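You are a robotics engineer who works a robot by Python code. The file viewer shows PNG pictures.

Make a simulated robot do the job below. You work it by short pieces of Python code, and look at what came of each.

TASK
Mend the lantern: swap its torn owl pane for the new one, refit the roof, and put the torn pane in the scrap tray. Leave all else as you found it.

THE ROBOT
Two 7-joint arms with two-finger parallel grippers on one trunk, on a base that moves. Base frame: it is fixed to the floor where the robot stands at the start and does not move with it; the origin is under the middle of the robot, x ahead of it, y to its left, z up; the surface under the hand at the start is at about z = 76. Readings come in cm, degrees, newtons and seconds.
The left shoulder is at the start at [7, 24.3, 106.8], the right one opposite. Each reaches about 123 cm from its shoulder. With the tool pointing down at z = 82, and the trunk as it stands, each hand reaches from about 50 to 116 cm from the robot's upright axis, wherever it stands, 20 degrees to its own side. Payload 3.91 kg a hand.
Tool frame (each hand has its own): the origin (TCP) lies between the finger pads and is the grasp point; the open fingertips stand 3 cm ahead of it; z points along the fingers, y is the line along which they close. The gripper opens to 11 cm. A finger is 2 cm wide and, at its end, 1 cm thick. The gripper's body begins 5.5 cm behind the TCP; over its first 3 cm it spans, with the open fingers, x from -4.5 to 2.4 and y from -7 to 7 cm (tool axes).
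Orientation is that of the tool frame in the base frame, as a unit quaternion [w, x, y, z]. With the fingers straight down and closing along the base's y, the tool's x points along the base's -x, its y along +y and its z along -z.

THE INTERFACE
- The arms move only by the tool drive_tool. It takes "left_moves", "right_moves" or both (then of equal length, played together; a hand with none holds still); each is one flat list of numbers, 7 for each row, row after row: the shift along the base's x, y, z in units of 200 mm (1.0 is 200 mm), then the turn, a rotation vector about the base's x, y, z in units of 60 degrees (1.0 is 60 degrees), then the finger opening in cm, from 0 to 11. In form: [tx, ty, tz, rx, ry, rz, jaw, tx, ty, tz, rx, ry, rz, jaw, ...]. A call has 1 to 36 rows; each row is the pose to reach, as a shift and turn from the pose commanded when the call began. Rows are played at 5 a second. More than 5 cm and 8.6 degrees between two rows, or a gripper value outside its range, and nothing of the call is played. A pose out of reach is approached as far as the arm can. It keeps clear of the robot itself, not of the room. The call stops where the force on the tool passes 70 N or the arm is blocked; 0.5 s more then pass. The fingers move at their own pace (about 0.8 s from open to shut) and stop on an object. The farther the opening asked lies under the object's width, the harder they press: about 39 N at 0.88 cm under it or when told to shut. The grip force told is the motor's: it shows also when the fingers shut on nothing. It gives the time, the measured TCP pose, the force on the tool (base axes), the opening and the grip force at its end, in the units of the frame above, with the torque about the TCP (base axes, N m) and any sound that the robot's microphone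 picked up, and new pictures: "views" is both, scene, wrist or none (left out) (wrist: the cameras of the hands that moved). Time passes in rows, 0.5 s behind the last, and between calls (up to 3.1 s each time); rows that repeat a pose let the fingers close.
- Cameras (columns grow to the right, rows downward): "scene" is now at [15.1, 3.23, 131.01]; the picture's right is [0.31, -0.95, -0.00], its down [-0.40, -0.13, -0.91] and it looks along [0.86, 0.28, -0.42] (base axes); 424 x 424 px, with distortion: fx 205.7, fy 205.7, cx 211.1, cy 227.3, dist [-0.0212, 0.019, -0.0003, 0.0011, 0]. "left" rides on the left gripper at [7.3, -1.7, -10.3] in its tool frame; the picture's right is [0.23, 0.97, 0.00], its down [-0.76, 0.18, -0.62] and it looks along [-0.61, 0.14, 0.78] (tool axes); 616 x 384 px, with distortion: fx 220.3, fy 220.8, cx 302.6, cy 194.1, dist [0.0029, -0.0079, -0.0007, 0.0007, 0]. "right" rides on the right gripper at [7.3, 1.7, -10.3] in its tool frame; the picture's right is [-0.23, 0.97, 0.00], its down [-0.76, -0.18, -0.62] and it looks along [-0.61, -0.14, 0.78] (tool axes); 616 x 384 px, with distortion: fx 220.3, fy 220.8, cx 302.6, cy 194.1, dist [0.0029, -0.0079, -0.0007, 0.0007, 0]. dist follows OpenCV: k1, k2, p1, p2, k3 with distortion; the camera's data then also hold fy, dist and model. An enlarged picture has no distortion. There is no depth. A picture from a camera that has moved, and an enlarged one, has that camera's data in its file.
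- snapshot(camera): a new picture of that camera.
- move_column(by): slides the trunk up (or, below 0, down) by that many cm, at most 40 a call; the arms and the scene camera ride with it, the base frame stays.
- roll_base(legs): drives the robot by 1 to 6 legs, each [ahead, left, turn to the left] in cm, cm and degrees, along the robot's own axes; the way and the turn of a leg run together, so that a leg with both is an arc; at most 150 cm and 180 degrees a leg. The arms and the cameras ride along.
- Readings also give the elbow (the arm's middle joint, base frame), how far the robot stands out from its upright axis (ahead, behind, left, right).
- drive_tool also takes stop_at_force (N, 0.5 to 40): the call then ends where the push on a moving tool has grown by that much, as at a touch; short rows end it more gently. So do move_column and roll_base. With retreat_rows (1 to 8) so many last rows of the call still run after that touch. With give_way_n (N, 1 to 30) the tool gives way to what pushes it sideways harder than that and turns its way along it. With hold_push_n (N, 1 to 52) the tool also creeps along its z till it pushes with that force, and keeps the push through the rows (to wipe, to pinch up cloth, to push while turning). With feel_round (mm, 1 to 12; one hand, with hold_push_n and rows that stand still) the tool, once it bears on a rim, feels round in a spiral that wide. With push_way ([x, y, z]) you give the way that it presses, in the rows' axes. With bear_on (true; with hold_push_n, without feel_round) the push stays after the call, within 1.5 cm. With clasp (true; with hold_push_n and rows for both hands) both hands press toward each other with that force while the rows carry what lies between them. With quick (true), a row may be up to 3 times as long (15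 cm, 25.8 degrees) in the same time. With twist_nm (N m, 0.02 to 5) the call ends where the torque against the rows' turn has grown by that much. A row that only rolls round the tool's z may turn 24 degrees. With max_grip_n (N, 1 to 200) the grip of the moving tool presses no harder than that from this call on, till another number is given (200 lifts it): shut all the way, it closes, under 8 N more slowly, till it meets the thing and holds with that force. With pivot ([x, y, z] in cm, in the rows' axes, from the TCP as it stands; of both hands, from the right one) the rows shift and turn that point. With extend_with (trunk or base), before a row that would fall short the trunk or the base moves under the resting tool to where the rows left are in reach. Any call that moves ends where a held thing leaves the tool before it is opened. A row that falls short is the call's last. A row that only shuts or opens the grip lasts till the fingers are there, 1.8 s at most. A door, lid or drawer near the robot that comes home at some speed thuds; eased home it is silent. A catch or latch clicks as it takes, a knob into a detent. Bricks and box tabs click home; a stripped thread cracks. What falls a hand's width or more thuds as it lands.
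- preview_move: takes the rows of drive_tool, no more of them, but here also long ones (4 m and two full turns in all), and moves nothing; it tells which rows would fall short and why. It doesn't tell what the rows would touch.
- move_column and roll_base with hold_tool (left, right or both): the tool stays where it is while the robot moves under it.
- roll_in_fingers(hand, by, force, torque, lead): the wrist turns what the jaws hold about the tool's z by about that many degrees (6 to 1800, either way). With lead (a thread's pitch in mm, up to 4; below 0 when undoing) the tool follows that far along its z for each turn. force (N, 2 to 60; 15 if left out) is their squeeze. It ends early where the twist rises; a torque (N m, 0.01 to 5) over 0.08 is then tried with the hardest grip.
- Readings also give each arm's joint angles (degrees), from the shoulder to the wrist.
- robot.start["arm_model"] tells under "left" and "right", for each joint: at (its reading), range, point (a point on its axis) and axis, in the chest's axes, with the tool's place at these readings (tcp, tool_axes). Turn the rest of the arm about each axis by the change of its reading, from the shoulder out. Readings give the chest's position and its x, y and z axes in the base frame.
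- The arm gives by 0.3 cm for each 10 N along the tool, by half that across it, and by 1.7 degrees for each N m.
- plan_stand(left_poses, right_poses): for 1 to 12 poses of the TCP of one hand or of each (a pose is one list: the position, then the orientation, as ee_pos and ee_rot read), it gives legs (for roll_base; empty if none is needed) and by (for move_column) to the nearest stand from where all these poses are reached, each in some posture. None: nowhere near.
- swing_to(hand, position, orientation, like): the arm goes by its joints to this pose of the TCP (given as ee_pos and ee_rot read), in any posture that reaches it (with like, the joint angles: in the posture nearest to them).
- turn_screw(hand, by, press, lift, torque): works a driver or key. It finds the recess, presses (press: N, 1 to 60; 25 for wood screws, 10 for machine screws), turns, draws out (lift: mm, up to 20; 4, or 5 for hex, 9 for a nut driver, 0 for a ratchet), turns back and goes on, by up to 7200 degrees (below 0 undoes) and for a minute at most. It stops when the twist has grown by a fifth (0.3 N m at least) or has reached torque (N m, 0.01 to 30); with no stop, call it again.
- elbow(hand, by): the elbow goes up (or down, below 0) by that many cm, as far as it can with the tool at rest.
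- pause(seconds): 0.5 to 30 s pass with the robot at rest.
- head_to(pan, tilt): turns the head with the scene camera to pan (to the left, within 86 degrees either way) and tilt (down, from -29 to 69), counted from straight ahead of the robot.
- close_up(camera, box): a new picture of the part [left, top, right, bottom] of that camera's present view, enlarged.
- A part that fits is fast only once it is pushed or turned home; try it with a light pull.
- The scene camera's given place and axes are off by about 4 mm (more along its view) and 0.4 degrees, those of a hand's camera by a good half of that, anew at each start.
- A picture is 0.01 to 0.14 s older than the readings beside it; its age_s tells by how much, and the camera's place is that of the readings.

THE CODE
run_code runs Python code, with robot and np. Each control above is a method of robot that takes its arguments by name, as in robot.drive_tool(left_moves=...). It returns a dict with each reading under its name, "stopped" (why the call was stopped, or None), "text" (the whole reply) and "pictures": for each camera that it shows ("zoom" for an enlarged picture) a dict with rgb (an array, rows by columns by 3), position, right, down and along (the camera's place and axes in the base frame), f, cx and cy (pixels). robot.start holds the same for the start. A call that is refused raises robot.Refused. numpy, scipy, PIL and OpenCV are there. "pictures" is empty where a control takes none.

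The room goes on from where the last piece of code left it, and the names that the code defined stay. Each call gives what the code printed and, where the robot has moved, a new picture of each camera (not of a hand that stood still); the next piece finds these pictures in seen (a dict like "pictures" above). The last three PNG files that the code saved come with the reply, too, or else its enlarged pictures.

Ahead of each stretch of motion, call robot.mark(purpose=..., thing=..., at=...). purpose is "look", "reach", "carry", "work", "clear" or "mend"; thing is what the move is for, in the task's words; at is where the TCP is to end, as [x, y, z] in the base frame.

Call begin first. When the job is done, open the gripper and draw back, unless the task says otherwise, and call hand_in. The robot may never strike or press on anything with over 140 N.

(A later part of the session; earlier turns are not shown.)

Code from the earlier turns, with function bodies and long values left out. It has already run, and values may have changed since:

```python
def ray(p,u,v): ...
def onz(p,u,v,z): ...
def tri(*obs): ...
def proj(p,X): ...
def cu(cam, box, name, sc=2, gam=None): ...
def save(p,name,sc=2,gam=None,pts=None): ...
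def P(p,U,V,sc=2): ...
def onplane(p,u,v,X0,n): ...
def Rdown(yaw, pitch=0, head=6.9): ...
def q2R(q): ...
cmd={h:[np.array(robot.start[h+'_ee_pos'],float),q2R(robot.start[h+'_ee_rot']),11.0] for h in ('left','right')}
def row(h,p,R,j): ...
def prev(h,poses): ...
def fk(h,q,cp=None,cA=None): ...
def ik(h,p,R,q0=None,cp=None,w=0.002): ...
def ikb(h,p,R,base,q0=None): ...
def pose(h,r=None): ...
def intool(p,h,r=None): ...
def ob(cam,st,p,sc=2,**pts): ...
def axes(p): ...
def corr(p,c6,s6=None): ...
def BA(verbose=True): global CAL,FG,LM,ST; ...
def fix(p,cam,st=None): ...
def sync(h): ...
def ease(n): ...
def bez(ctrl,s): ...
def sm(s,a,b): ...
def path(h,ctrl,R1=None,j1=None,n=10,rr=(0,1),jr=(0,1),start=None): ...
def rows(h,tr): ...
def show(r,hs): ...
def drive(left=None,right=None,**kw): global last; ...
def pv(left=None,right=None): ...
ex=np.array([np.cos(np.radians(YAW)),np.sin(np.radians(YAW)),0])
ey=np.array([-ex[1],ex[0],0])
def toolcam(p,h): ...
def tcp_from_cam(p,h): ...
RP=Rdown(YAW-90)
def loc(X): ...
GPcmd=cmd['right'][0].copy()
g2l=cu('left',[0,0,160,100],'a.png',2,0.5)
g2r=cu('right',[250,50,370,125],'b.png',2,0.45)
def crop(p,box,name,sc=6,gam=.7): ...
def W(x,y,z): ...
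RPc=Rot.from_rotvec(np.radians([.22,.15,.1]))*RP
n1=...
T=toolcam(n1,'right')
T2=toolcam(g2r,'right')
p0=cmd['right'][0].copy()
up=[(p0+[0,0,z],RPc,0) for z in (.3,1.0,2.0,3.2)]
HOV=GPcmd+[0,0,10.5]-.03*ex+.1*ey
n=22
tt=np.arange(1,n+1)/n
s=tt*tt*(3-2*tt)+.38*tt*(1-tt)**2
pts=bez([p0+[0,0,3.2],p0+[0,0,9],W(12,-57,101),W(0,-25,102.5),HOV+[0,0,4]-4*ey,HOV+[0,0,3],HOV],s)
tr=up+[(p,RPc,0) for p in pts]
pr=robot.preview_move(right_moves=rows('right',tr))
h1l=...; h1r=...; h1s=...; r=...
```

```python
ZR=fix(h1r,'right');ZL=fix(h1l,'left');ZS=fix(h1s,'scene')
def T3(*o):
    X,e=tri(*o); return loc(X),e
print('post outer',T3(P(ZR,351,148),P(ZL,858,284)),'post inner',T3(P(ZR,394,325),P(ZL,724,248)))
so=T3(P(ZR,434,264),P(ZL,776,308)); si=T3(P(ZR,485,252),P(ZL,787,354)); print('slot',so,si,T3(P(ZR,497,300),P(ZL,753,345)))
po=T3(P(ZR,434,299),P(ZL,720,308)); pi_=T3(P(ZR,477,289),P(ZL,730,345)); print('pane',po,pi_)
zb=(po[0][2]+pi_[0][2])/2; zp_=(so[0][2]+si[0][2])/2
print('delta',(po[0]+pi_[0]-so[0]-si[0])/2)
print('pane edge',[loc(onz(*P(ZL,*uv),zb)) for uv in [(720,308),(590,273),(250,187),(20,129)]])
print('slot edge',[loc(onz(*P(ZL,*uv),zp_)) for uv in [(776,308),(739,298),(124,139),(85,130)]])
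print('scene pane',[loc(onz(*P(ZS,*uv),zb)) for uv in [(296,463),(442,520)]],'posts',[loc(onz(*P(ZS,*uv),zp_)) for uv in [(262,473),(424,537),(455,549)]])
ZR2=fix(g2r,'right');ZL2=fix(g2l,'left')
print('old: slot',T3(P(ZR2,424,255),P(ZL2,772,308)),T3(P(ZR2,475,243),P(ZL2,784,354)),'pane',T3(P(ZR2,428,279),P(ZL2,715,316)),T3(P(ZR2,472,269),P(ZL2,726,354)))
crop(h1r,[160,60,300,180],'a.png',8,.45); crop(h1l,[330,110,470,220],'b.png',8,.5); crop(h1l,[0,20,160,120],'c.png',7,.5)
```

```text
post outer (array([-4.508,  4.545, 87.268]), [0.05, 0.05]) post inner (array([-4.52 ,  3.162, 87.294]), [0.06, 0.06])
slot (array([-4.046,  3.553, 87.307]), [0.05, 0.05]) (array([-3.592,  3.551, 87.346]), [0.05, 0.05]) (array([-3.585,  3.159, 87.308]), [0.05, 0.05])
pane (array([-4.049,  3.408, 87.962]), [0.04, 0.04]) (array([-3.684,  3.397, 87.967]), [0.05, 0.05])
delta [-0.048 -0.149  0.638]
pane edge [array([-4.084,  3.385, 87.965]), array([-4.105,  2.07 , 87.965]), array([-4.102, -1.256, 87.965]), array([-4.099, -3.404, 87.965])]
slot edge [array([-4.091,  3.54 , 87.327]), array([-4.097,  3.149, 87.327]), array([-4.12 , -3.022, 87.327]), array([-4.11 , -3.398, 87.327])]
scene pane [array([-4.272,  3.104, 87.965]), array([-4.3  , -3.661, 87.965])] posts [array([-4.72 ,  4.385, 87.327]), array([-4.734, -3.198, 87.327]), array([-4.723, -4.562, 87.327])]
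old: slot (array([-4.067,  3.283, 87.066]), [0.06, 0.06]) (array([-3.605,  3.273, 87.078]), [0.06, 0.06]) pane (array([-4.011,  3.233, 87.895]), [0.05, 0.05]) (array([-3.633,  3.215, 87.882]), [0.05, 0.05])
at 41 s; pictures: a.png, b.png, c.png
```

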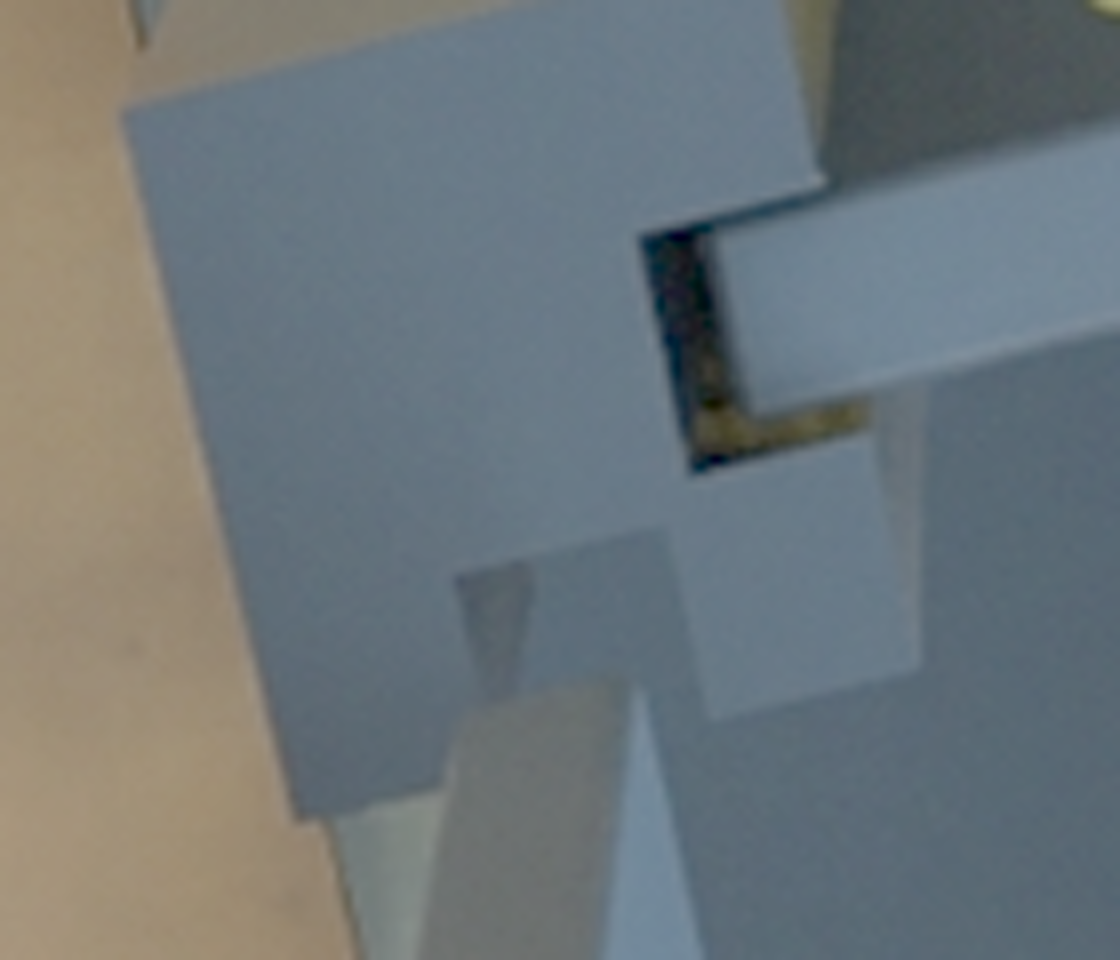

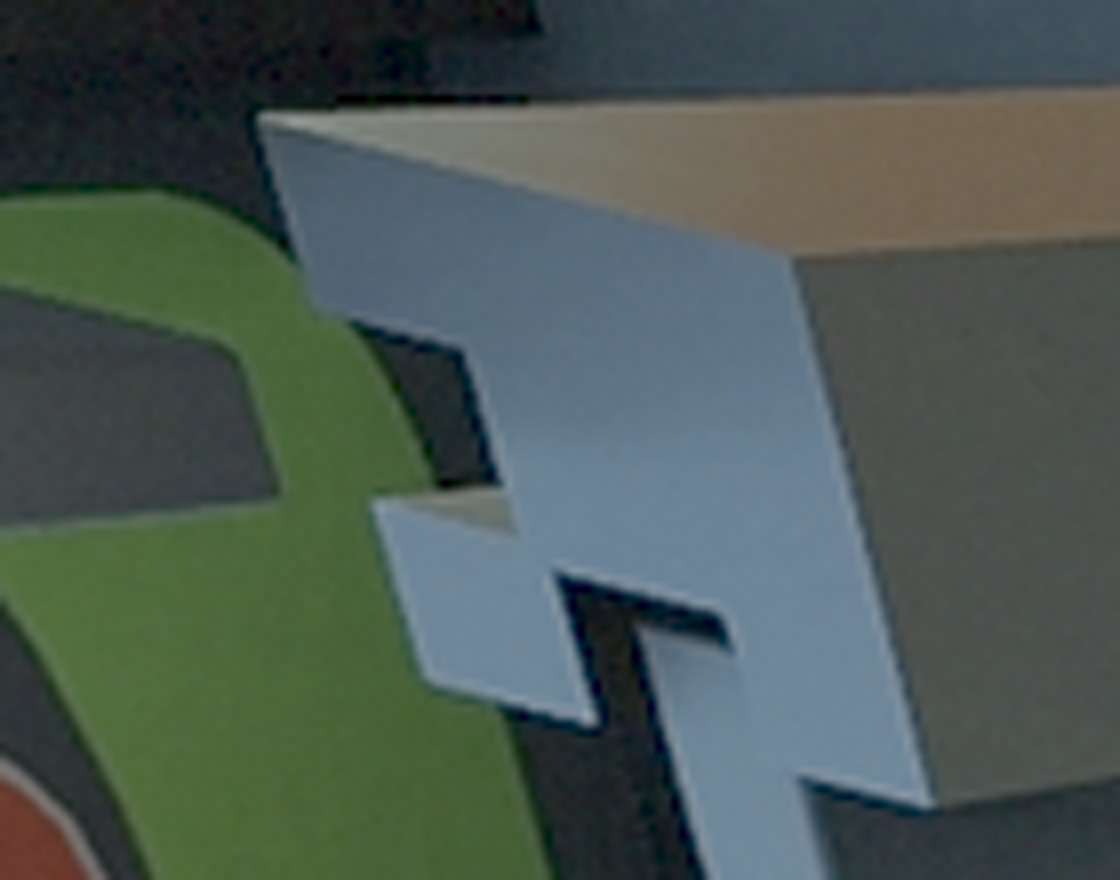

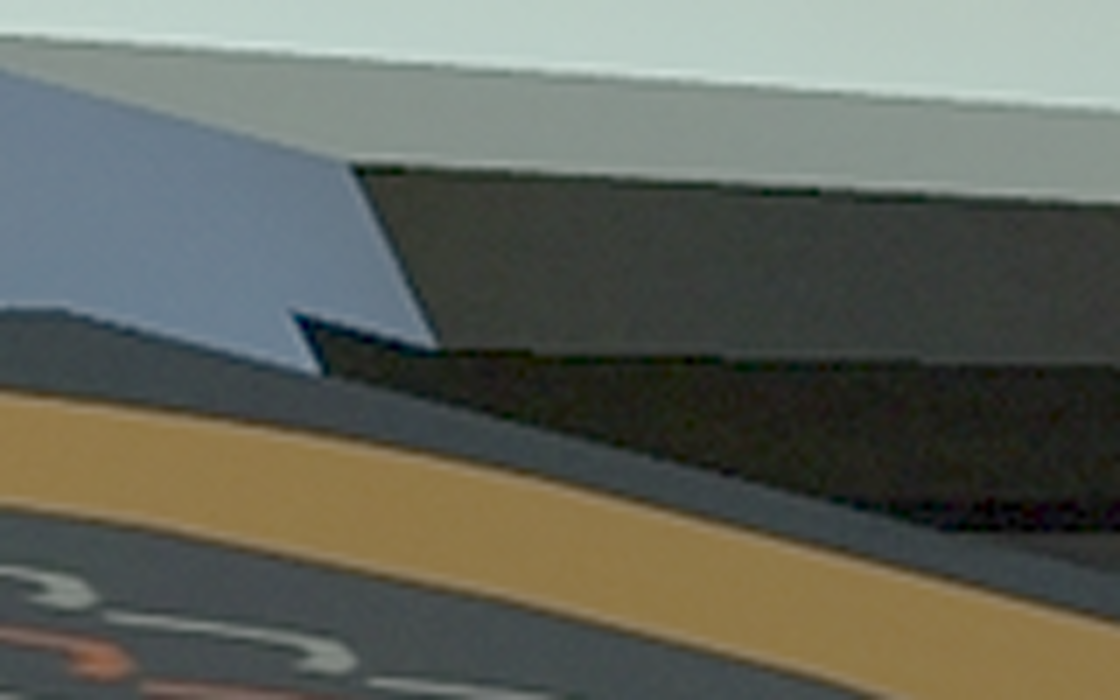

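```python
SEAT=cmd['right'][0]+.045*ex+.07*ey-[0,0,10.6]
robot.mark(purpose='carry',thing='new owl pane',at=SEAT.tolist())
r=drive(right=path('right',[cmd['right'][0]+.045*ex+.07*ey-[0,0,.4]],n=2))
h2l=cu('left',[0,0,160,100],'a.png',2,0.5)
h2r=cu('right',[250,50,370,125],'b.png',2,0.45)
ca=crop(h2r,[160,60,300,180],'a.png',8,.45); cb=crop(h2l,[330,110,470,220],'b.png',8,.5); cc=crop(h2l,[0,20,160,120],'c.png',7,.5)
```

```text
t 41.8 stopped: None
right_ee_pos: [66.46, 55.31, 98.41]
right_ee_rot: [-0.002, 0.663, 0.748, -0.001]
right_wrist_force: [0.6, -0.1, -0.4]
right_ft_torque: [-0.01, 0.0, -0.01]
right_width: 0.31
right_grasp_force: 24.2
right_joint angles: [101.0, -12.4, -94.6, 49.8, -77.5, 91.0, -10.3]
right_elbow: [59.23, 4.47, 116.51]
right joints allow a turn about the tool's z of: [190.0, -160.0]
right err [-0.216 -0.248  0.11 ] [-0.154  0.098 -0.055]
at 42 s; pictures: scene, right, a.png, b.png, c.png
```

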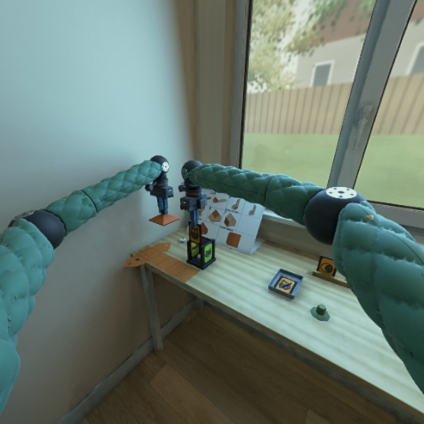

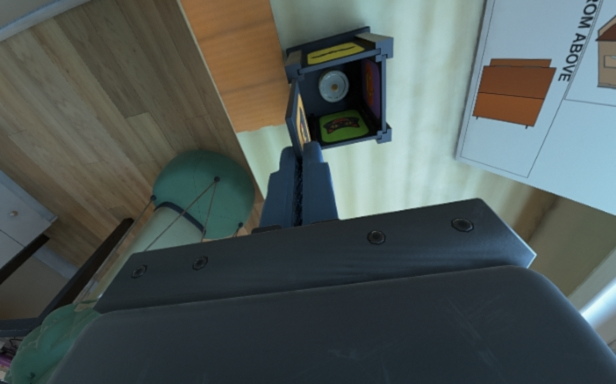

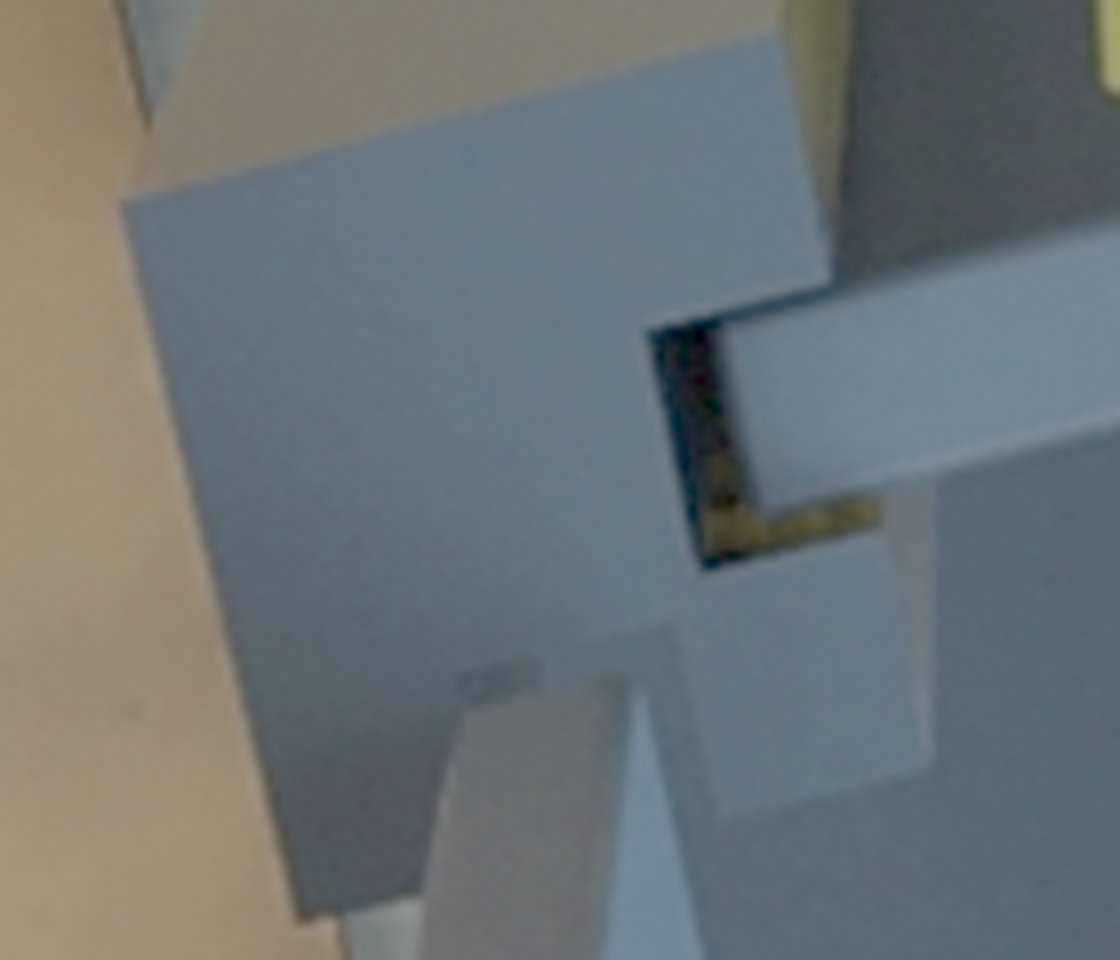

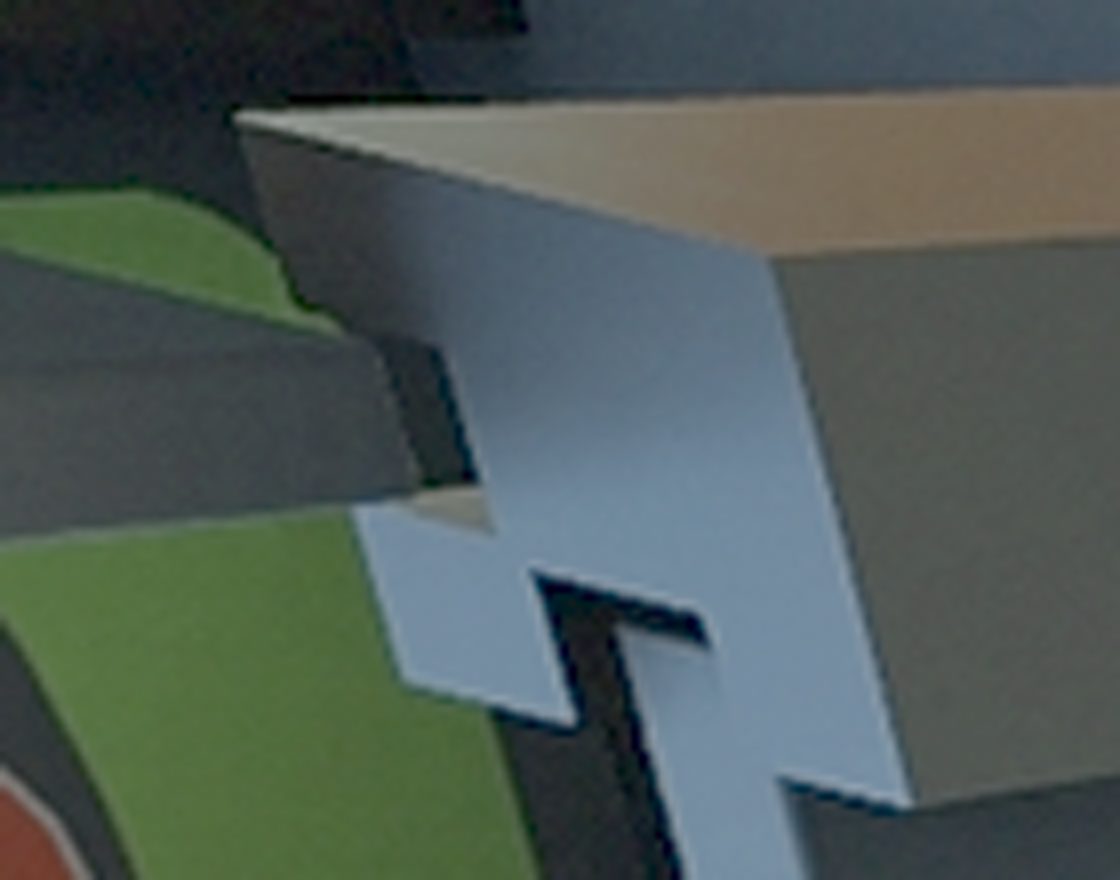

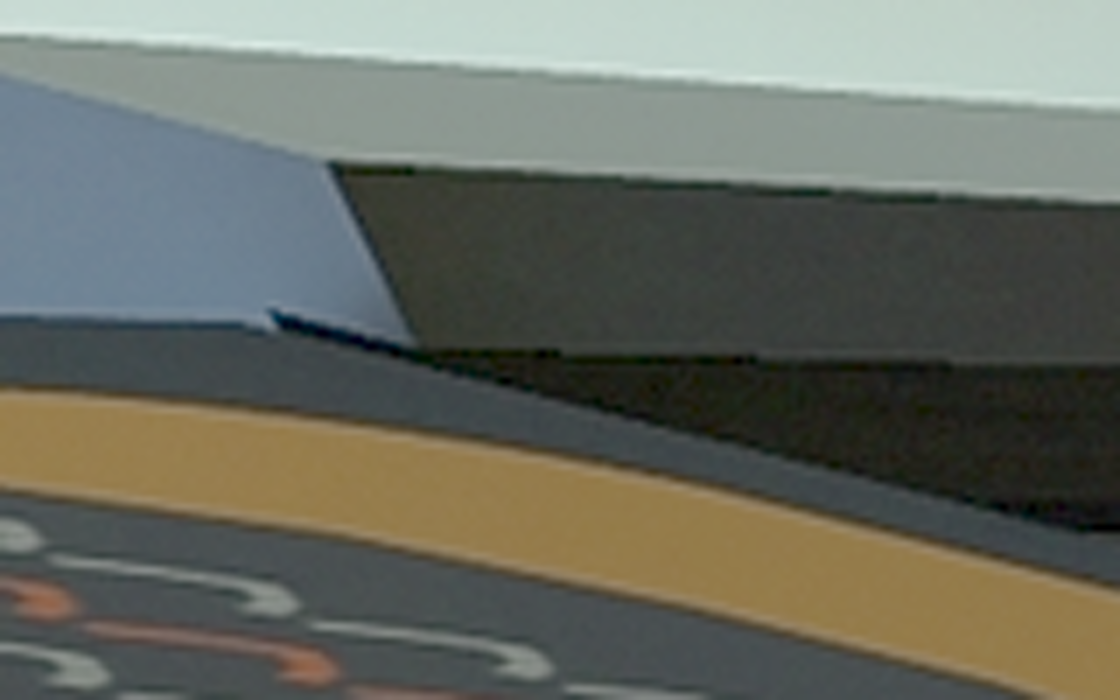

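```python
A_=fix(ca,'right');B_=fix(cb,'left');C_=fix(cc,'left')
so=T3(P(A_,456,675,8),P(B_,441,347,8)); si=T3(P(A_,673,622,8),P(B_,494,534,8))
po=T3(P(A_,462,712,8),P(B_,375,343,8)); pi_=T3(P(A_,637,675,8),P(B_,419,494,8))
print(so,si,po,pi_); print('delta',(po[0]+pi_[0]-so[0]-si[0])/2)
zb=(po[0][2]+pi_[0][2])/2; zp_=(so[0][2]+si[0][2])/2
print('pane far',[loc(onz(*P(C_,*uv,7),zb)) for uv in [(232,322),(500,383),(1000,512)]],'slot far',[loc(onz(*P(C_,*uv,7),zp_)) for uv in [(268,310),(418,349)]])
print('pane near',loc(onz(*P(B_,375,343,8),zb)),'slot near',loc(onz(*P(B_,441,347,8),zp_)))
```

```text
(array([-4.057,  3.447, 87.238]), [0.01, 0.01]) (array([-3.585,  3.438, 87.233]), [0.02, 0.02]) (array([-4.055,  3.402, 87.42 ]), [0.02, 0.02]) (array([-3.677,  3.383, 87.401]), [0.02, 0.02])
delta [-0.045 -0.05   0.175]
pane far [array([-4.059, -3.489, 87.411]), array([-4.079, -2.751, 87.411]), array([-4.074, -1.374, 87.411])] slot far [array([-4.081, -3.544, 87.236]), array([-4.078, -3.137, 87.236])]
pane near [-4.071  3.382 87.411] slot near [-4.067  3.437 87.236]
at 42 s; pictures: none, as the robot has not moved
```

```python
p0=cmd['right'][0]+.05*ex
zs_=[.02,.1,.25,.45,.75,1.2,1.7,2.2,2.7,3.2,3.7,4.2,4.7,5.2,5.7,6.2,6.7,7.2,7.7,8.2,8.7,9.15,9.5,9.8,10.0,10.15,10.3]
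r=drive(right=[(p0-[0,0,z]-.004*z*ex,RPc,0) for z in zs_],stop_at_force=4)
h3l=cu('left',[0,0,216,135],'a.png',2,0.5)
h3r=cu('right',[150,20,470,220],'b.png',2,0.45)
h3s=cu('scene',[165,202,235,272],'c.png',2,0.5)
```

```text
t 46.6 stopped: stopped in row 22 (right hand): the force on the tool changed by as much as was asked; the commanded pose now lies on the row's line, as far along as the tool got
right_ee_pos: [66.52, 55.34, 90.25]
right_ee_rot: [-0.002, 0.663, 0.748, -0.002]
right_wrist_force: [-0.7, 0.0, 0.5]
right_ft_torque: [0.01, -0.04, 0.03]
right_width: 0.31
right_grasp_force: 24.7
right_joint angles: [96.4, -12.0, -97.1, 51.3, -80.0, 86.7, -9.4]
right_elbow: [59.68, 4.31, 112.29]
right joints allow a turn about the tool's z of: [180.0, -160.0]
stopped in row 22 (right hand): the force on the tool changed by as much as was asked; the commanded pose now lies on the row's line, as far along as the tool got
right err [-0.165 -0.219  2.25 ] [-0.24   0.174 -0.055]
at 47 s; pictures: scene, right, a.png, b.png, c.png
```

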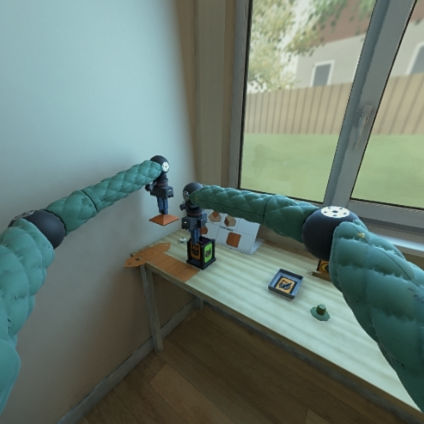

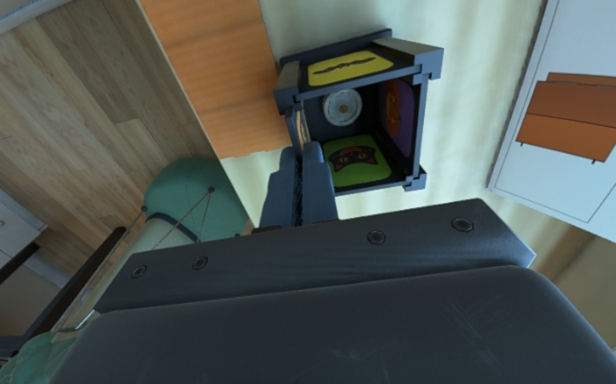

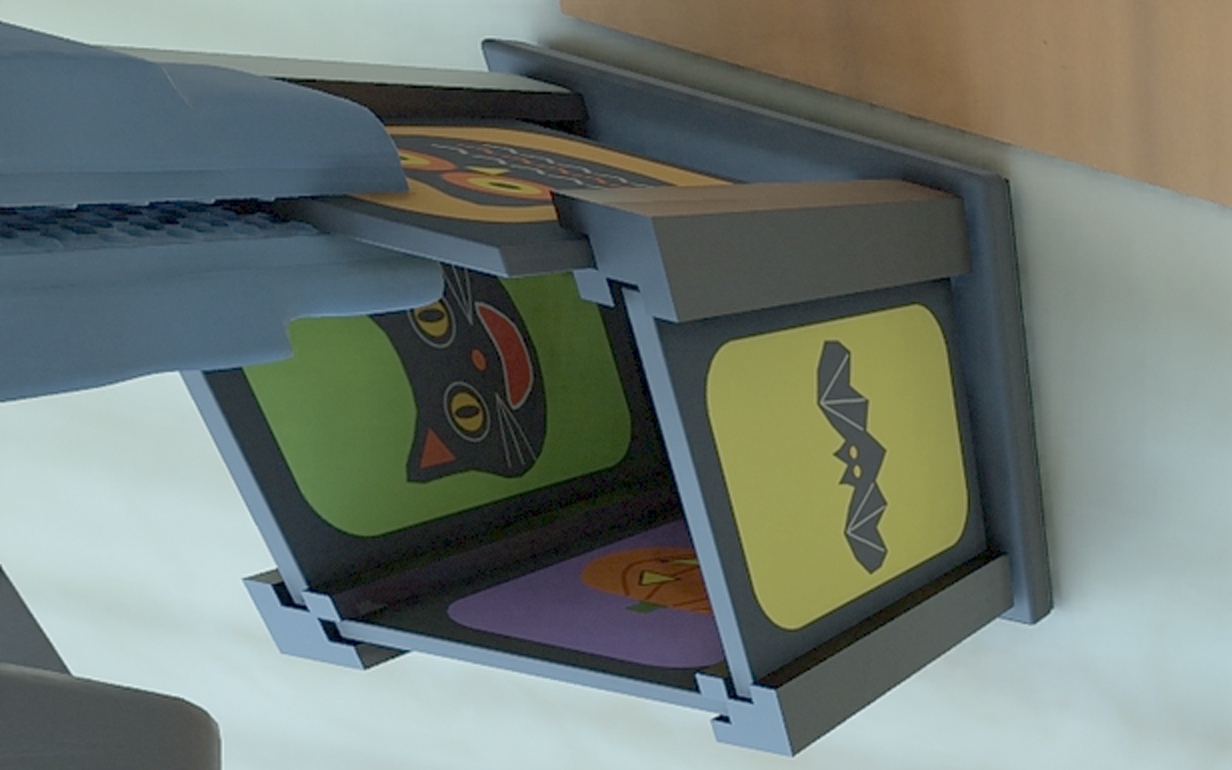

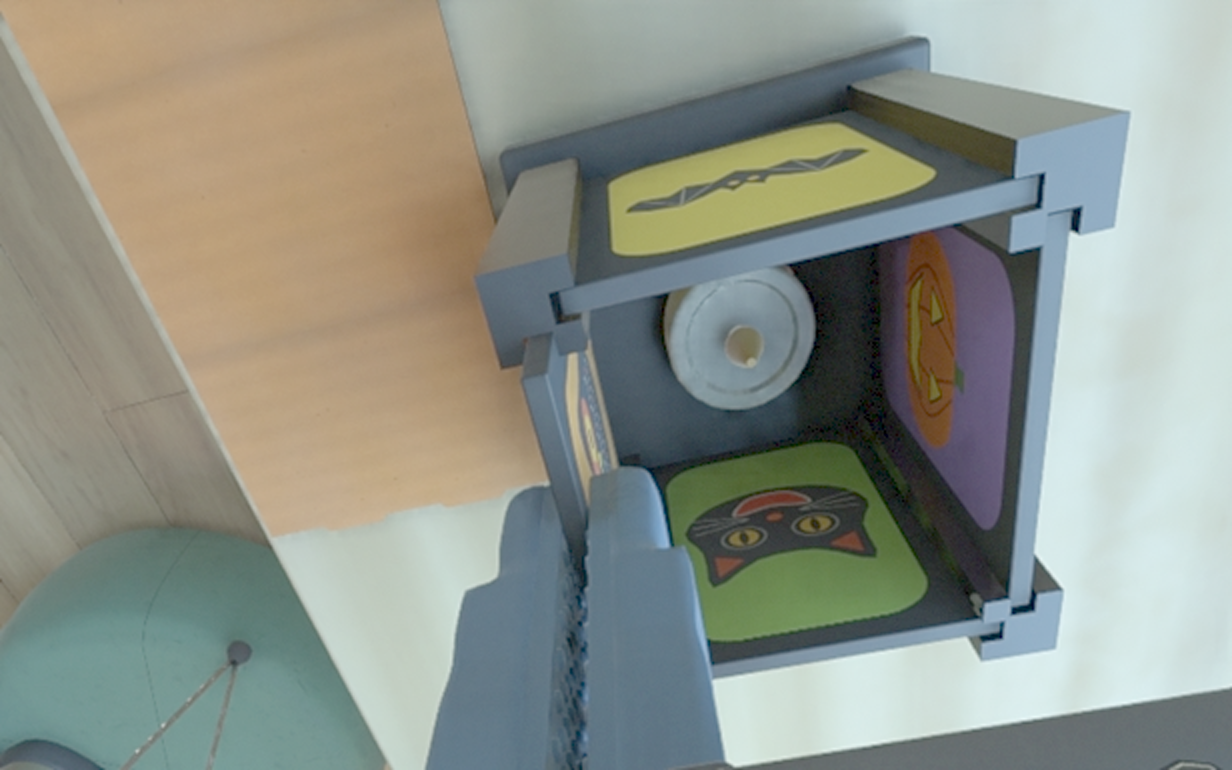

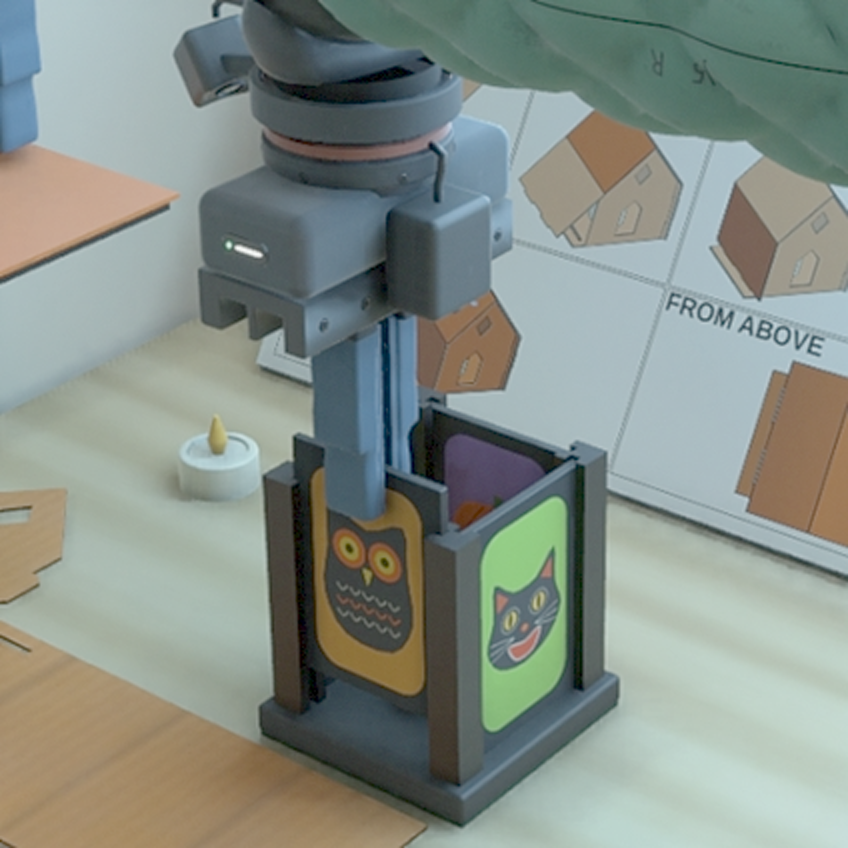

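```python
a=cu('scene',[183,245,213,275],'a.png',2,0.4)
b=cu('left',[70,0,150,50],'b.png',2,0.4)
c=cu('right',[265,90,345,140],'c.png',2,0.4)
t,R=tcp_from_cam(c,'right'); print(loc(t),np.degrees((R*RP.inv()).as_rotvec()), loc(p0))
```

```text
[-3.803 -0.042 90.307] [0.049 0.214 0.123] [-3.64  0.21 98.3 ]
at 47 s; pictures: a.png, b.png, c.png
```

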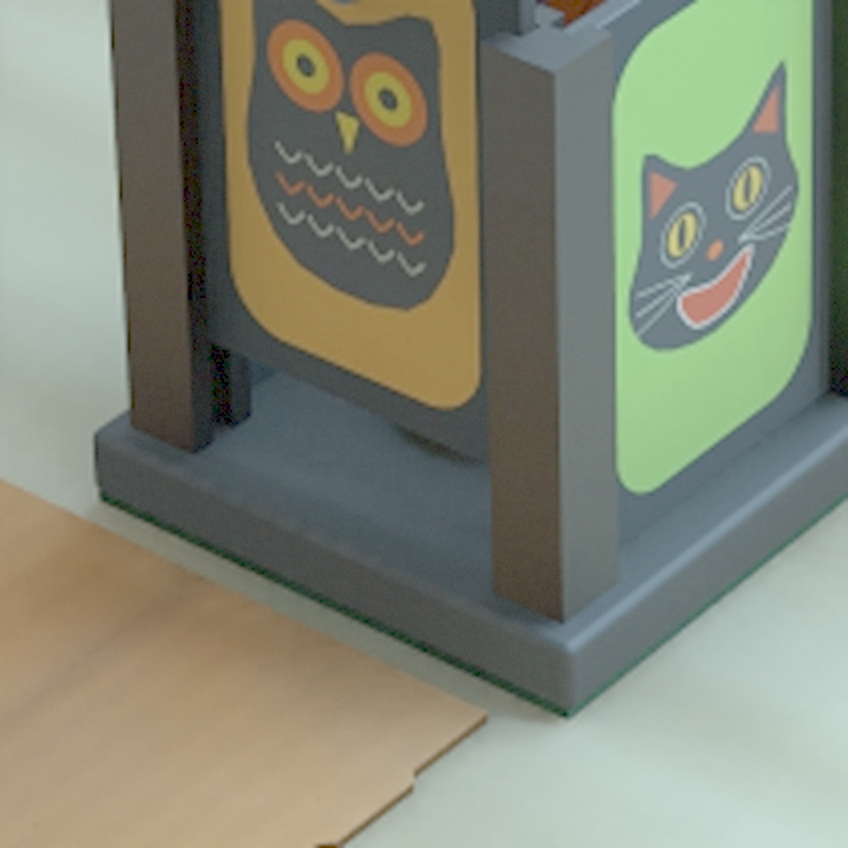

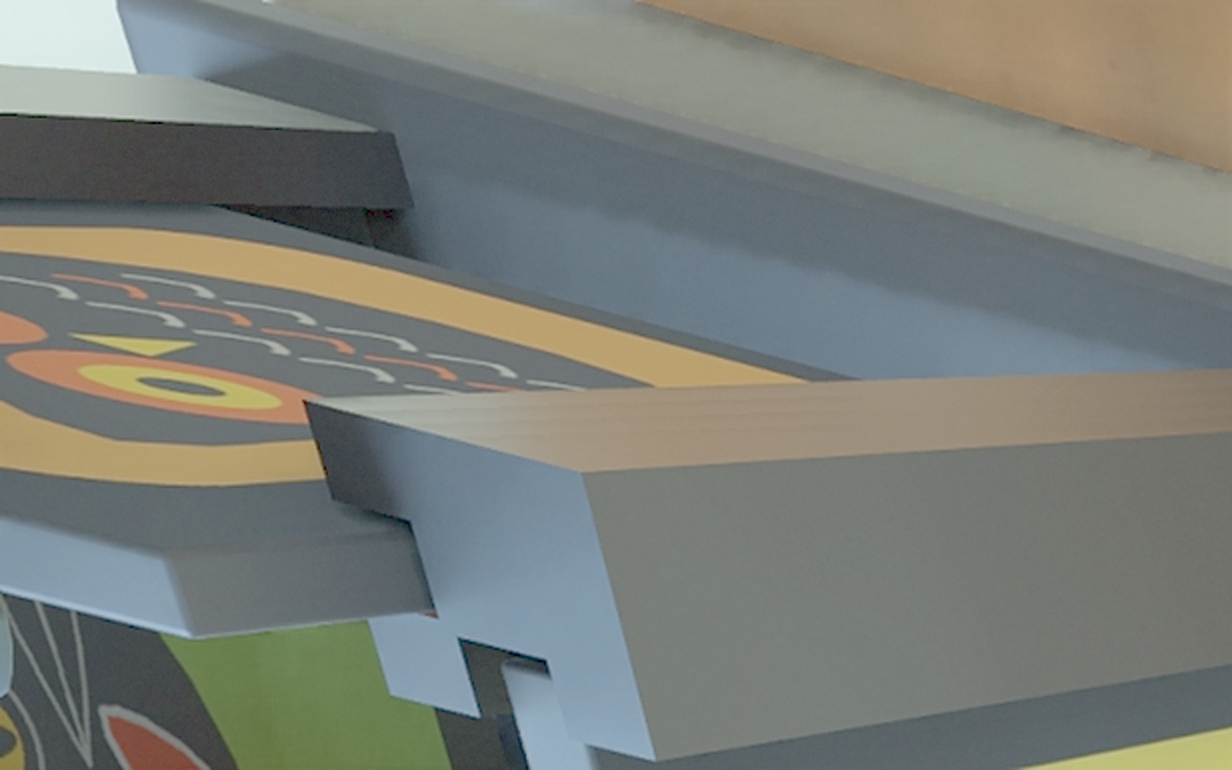

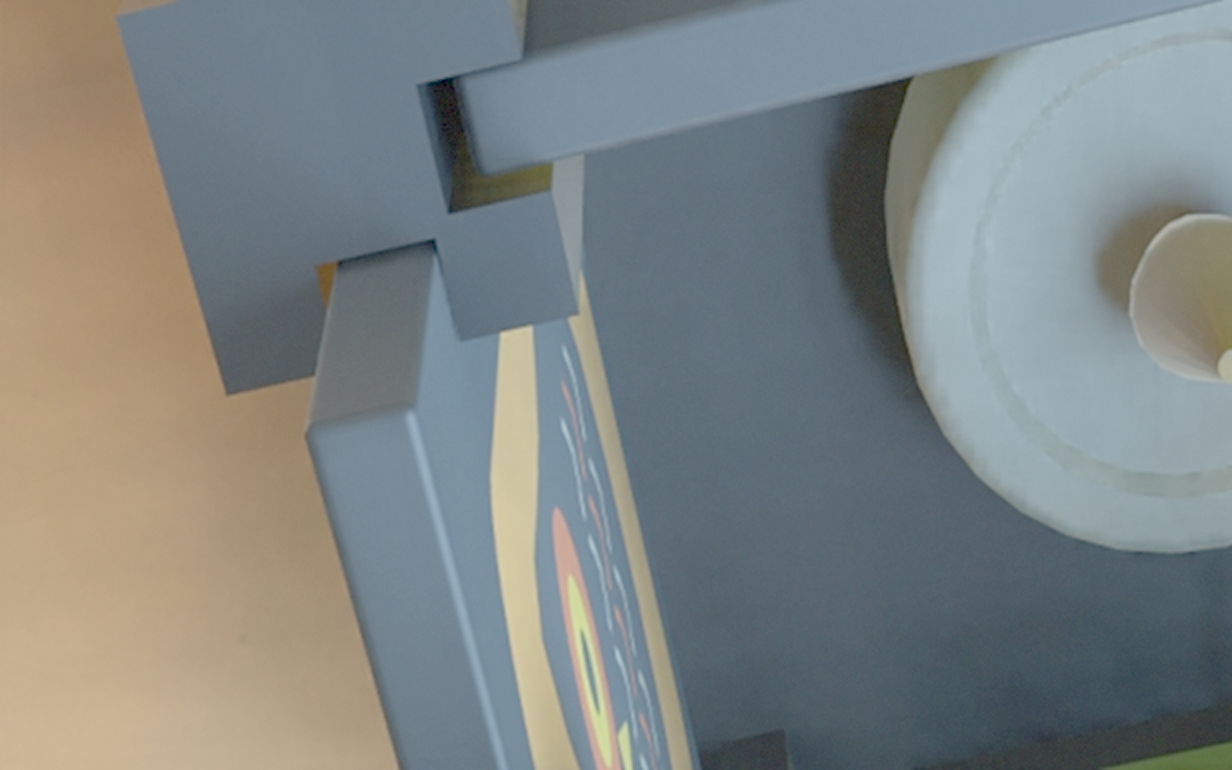

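```python
p0=cmd['right'][0]-.05*ex-.04*ey; Rn=cmd['right'][1]
robot.mark(purpose='work',thing='new owl pane',at=(p0-[0,0,1.95]).tolist())
r=drive(right=[(p0-[0,0,z],Rn,0) for z in (.15,.45,.8,1.15,1.45,1.7,1.9,2.05,2.15,2.25)],stop_at_force=8)
h4l=cu('left',[0,0,216,135],'a.png',2,0.5)
h4r=cu('right',[150,20,470,220],'b.png',2,0.45)
h4s=cu('scene',[176,226,226,276],'c.png',2,0.5)
t,R=tcp_from_cam(h4r,'right'); print(loc(t),np.degrees((R*RP.inv()).as_rotvec()))
```

```text
t 49.6 stopped: stopped in row 10 (right hand): the force on the tool changed by as much as was asked; the commanded pose now lies on the row's line, as far along as the tool got
right_ee_pos: [66.62, 55.28, 88.36]
right_ee_rot: [-0.002, 0.663, 0.748, -0.001]
right_wrist_force: [0.3, 0.2, 0.0]
right_ft_torque: [0.0, 0.04, 0.01]
right_width: 0.31
right_grasp_force: 24.1
right_joint angles: [95.4, -11.9, -97.7, 51.5, -80.6, 85.7, -9.2]
right_elbow: [59.88, 4.3, 111.2]
right joints allow a turn about the tool's z of: [180.0, -160.0]
stopped in row 10 (right hand): the force on the tool changed by as much as was asked; the commanded pose now lies on the row's line, as far along as the tool got
right err [ 0.145 -0.014  0.36 ] [ 0.086 -0.076 -0.   ]
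[-3.932 -0.03  88.406] [0.144 0.329 0.128]
at 50 s; pictures: scene, right, a.png, b.png, c.png
```

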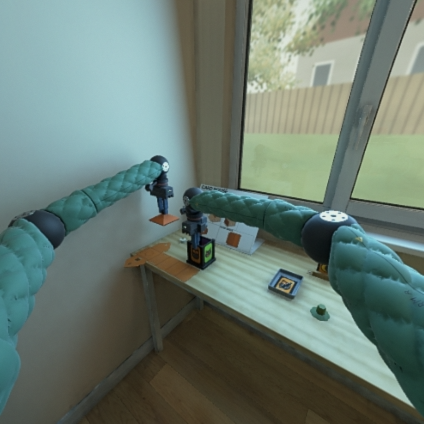

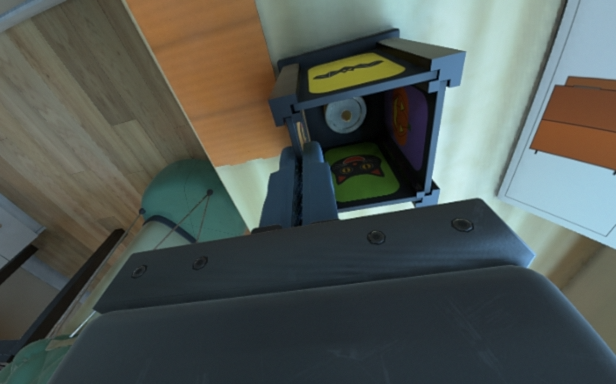

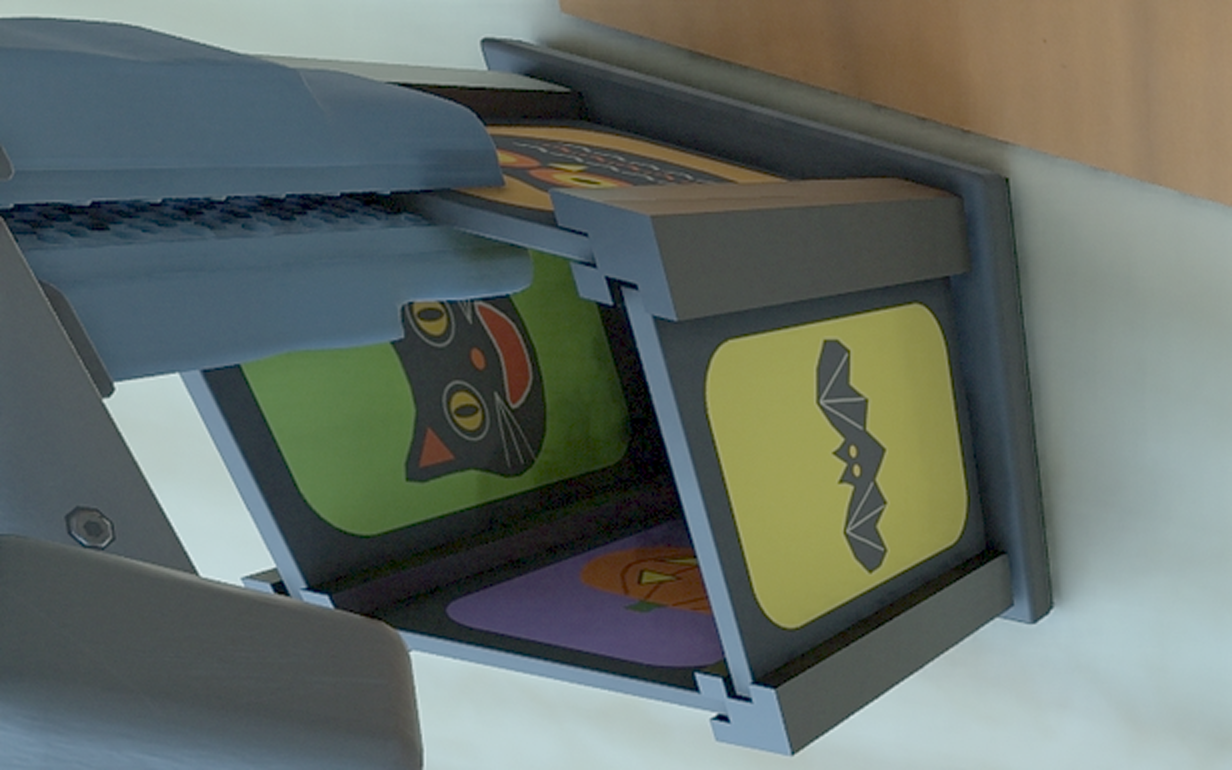

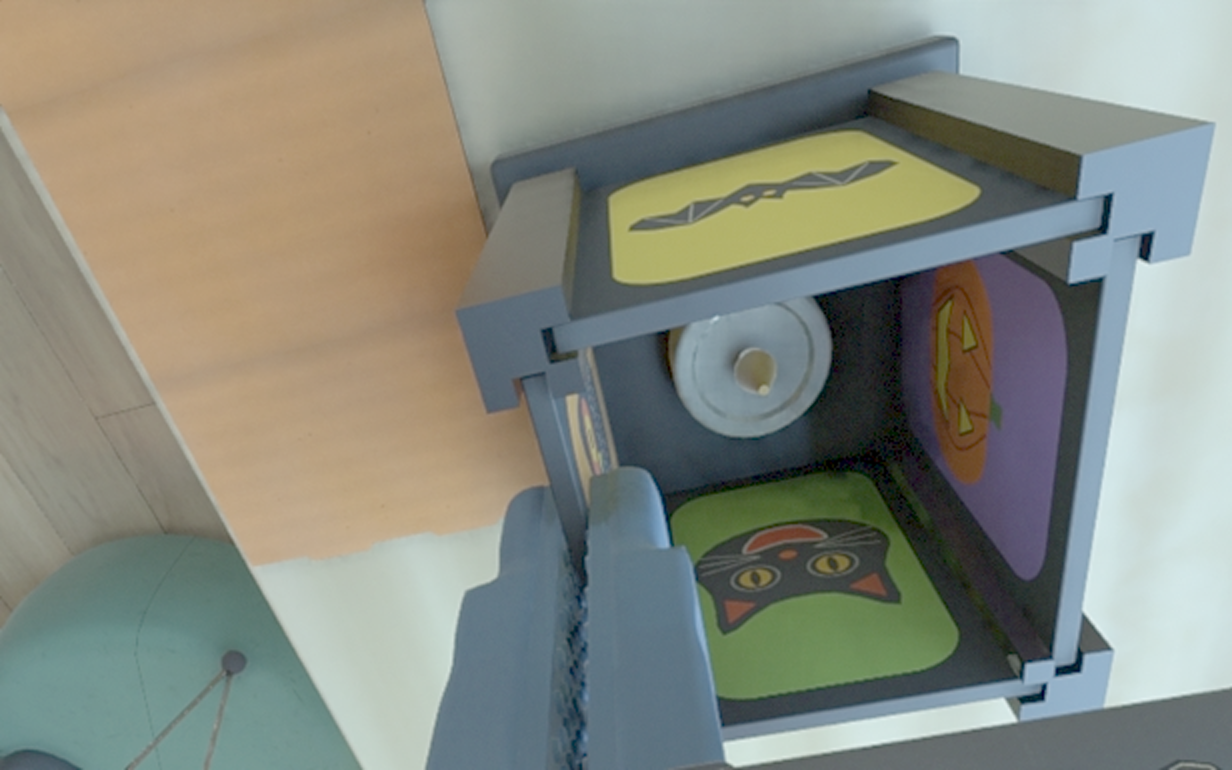

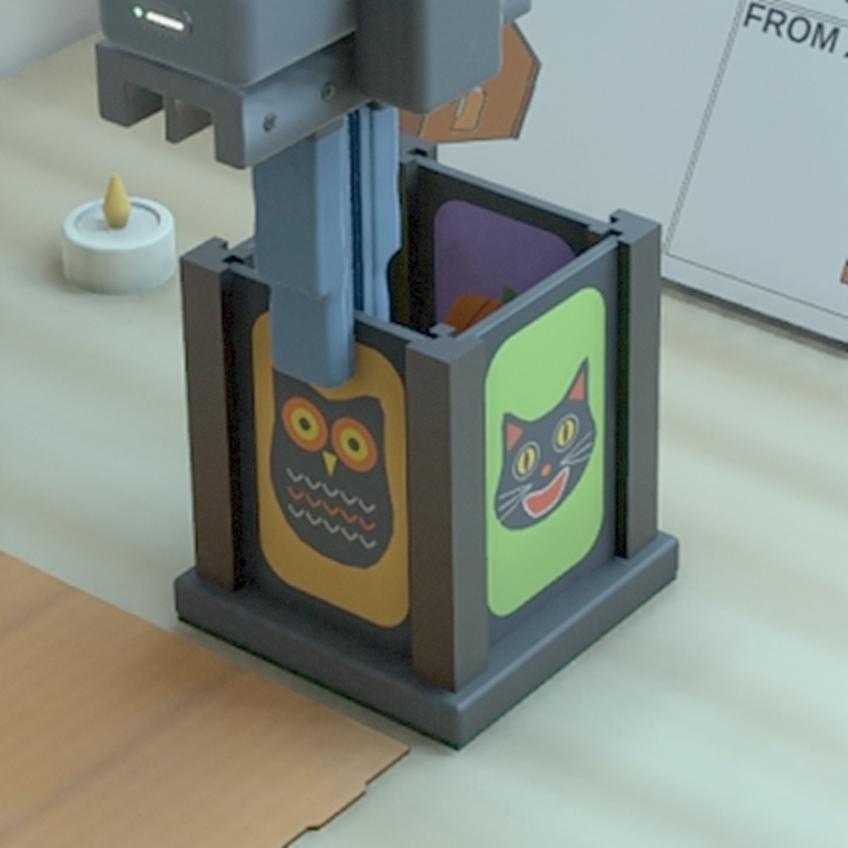

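```python
p0=cmd['right'][0].copy(); Rn=cmd['right'][1]; AWAY=W(-4,-32,100)
robot.mark(purpose='clear',thing='new owl pane',at=AWAY.tolist())
tr=[(p0,Rn,3.0),(p0+[0,0,.5],Rn,3.0),(p0+[0,0,1.6],Rn,3.0),(p0+[0,0,3.2],Rn,3.0)]
n=11; tt=np.arange(1,n+1)/n; s=tt*tt*(3-2*tt)+.55*tt*(1-tt)**2
tr+=[(p,Rn,3.0) for p in bez([p0+[0,0,3.2],p0+[0,0,9],W(-4,-10,100),AWAY],s)]
r=drive(right=tr)
assert not r['stopped']
e1=cu('left',[0,0,216,135],'c.png',2,0.5)
e1s=cu('scene',[176,226,226,276],'b.png',2,0.5)
```

```text
t 53.2 stopped: None
right_ee_pos: [70.13, 23.6, 100.05]
right_ee_rot: [-0.001, 0.663, 0.748, 0.0]
right_wrist_force: [-0.3, 0.6, 0.1]
right_ft_torque: [0.0, 0.0, -0.04]
right_width: 3.0
right_grasp_force: 0.1
right_joint angles: [104.0, 24.5, -93.9, 97.3, -77.5, 89.9, 0.3]
right_elbow: [71.88, -27.26, 118.59]
right joints allow a turn about the tool's z of: [200.0, -170.0]
right err [-0.08   0.059  0.05 ] [ 0.01  -0.162 -0.   ]
at 53 s; pictures: scene, right, c.png, b.png
```

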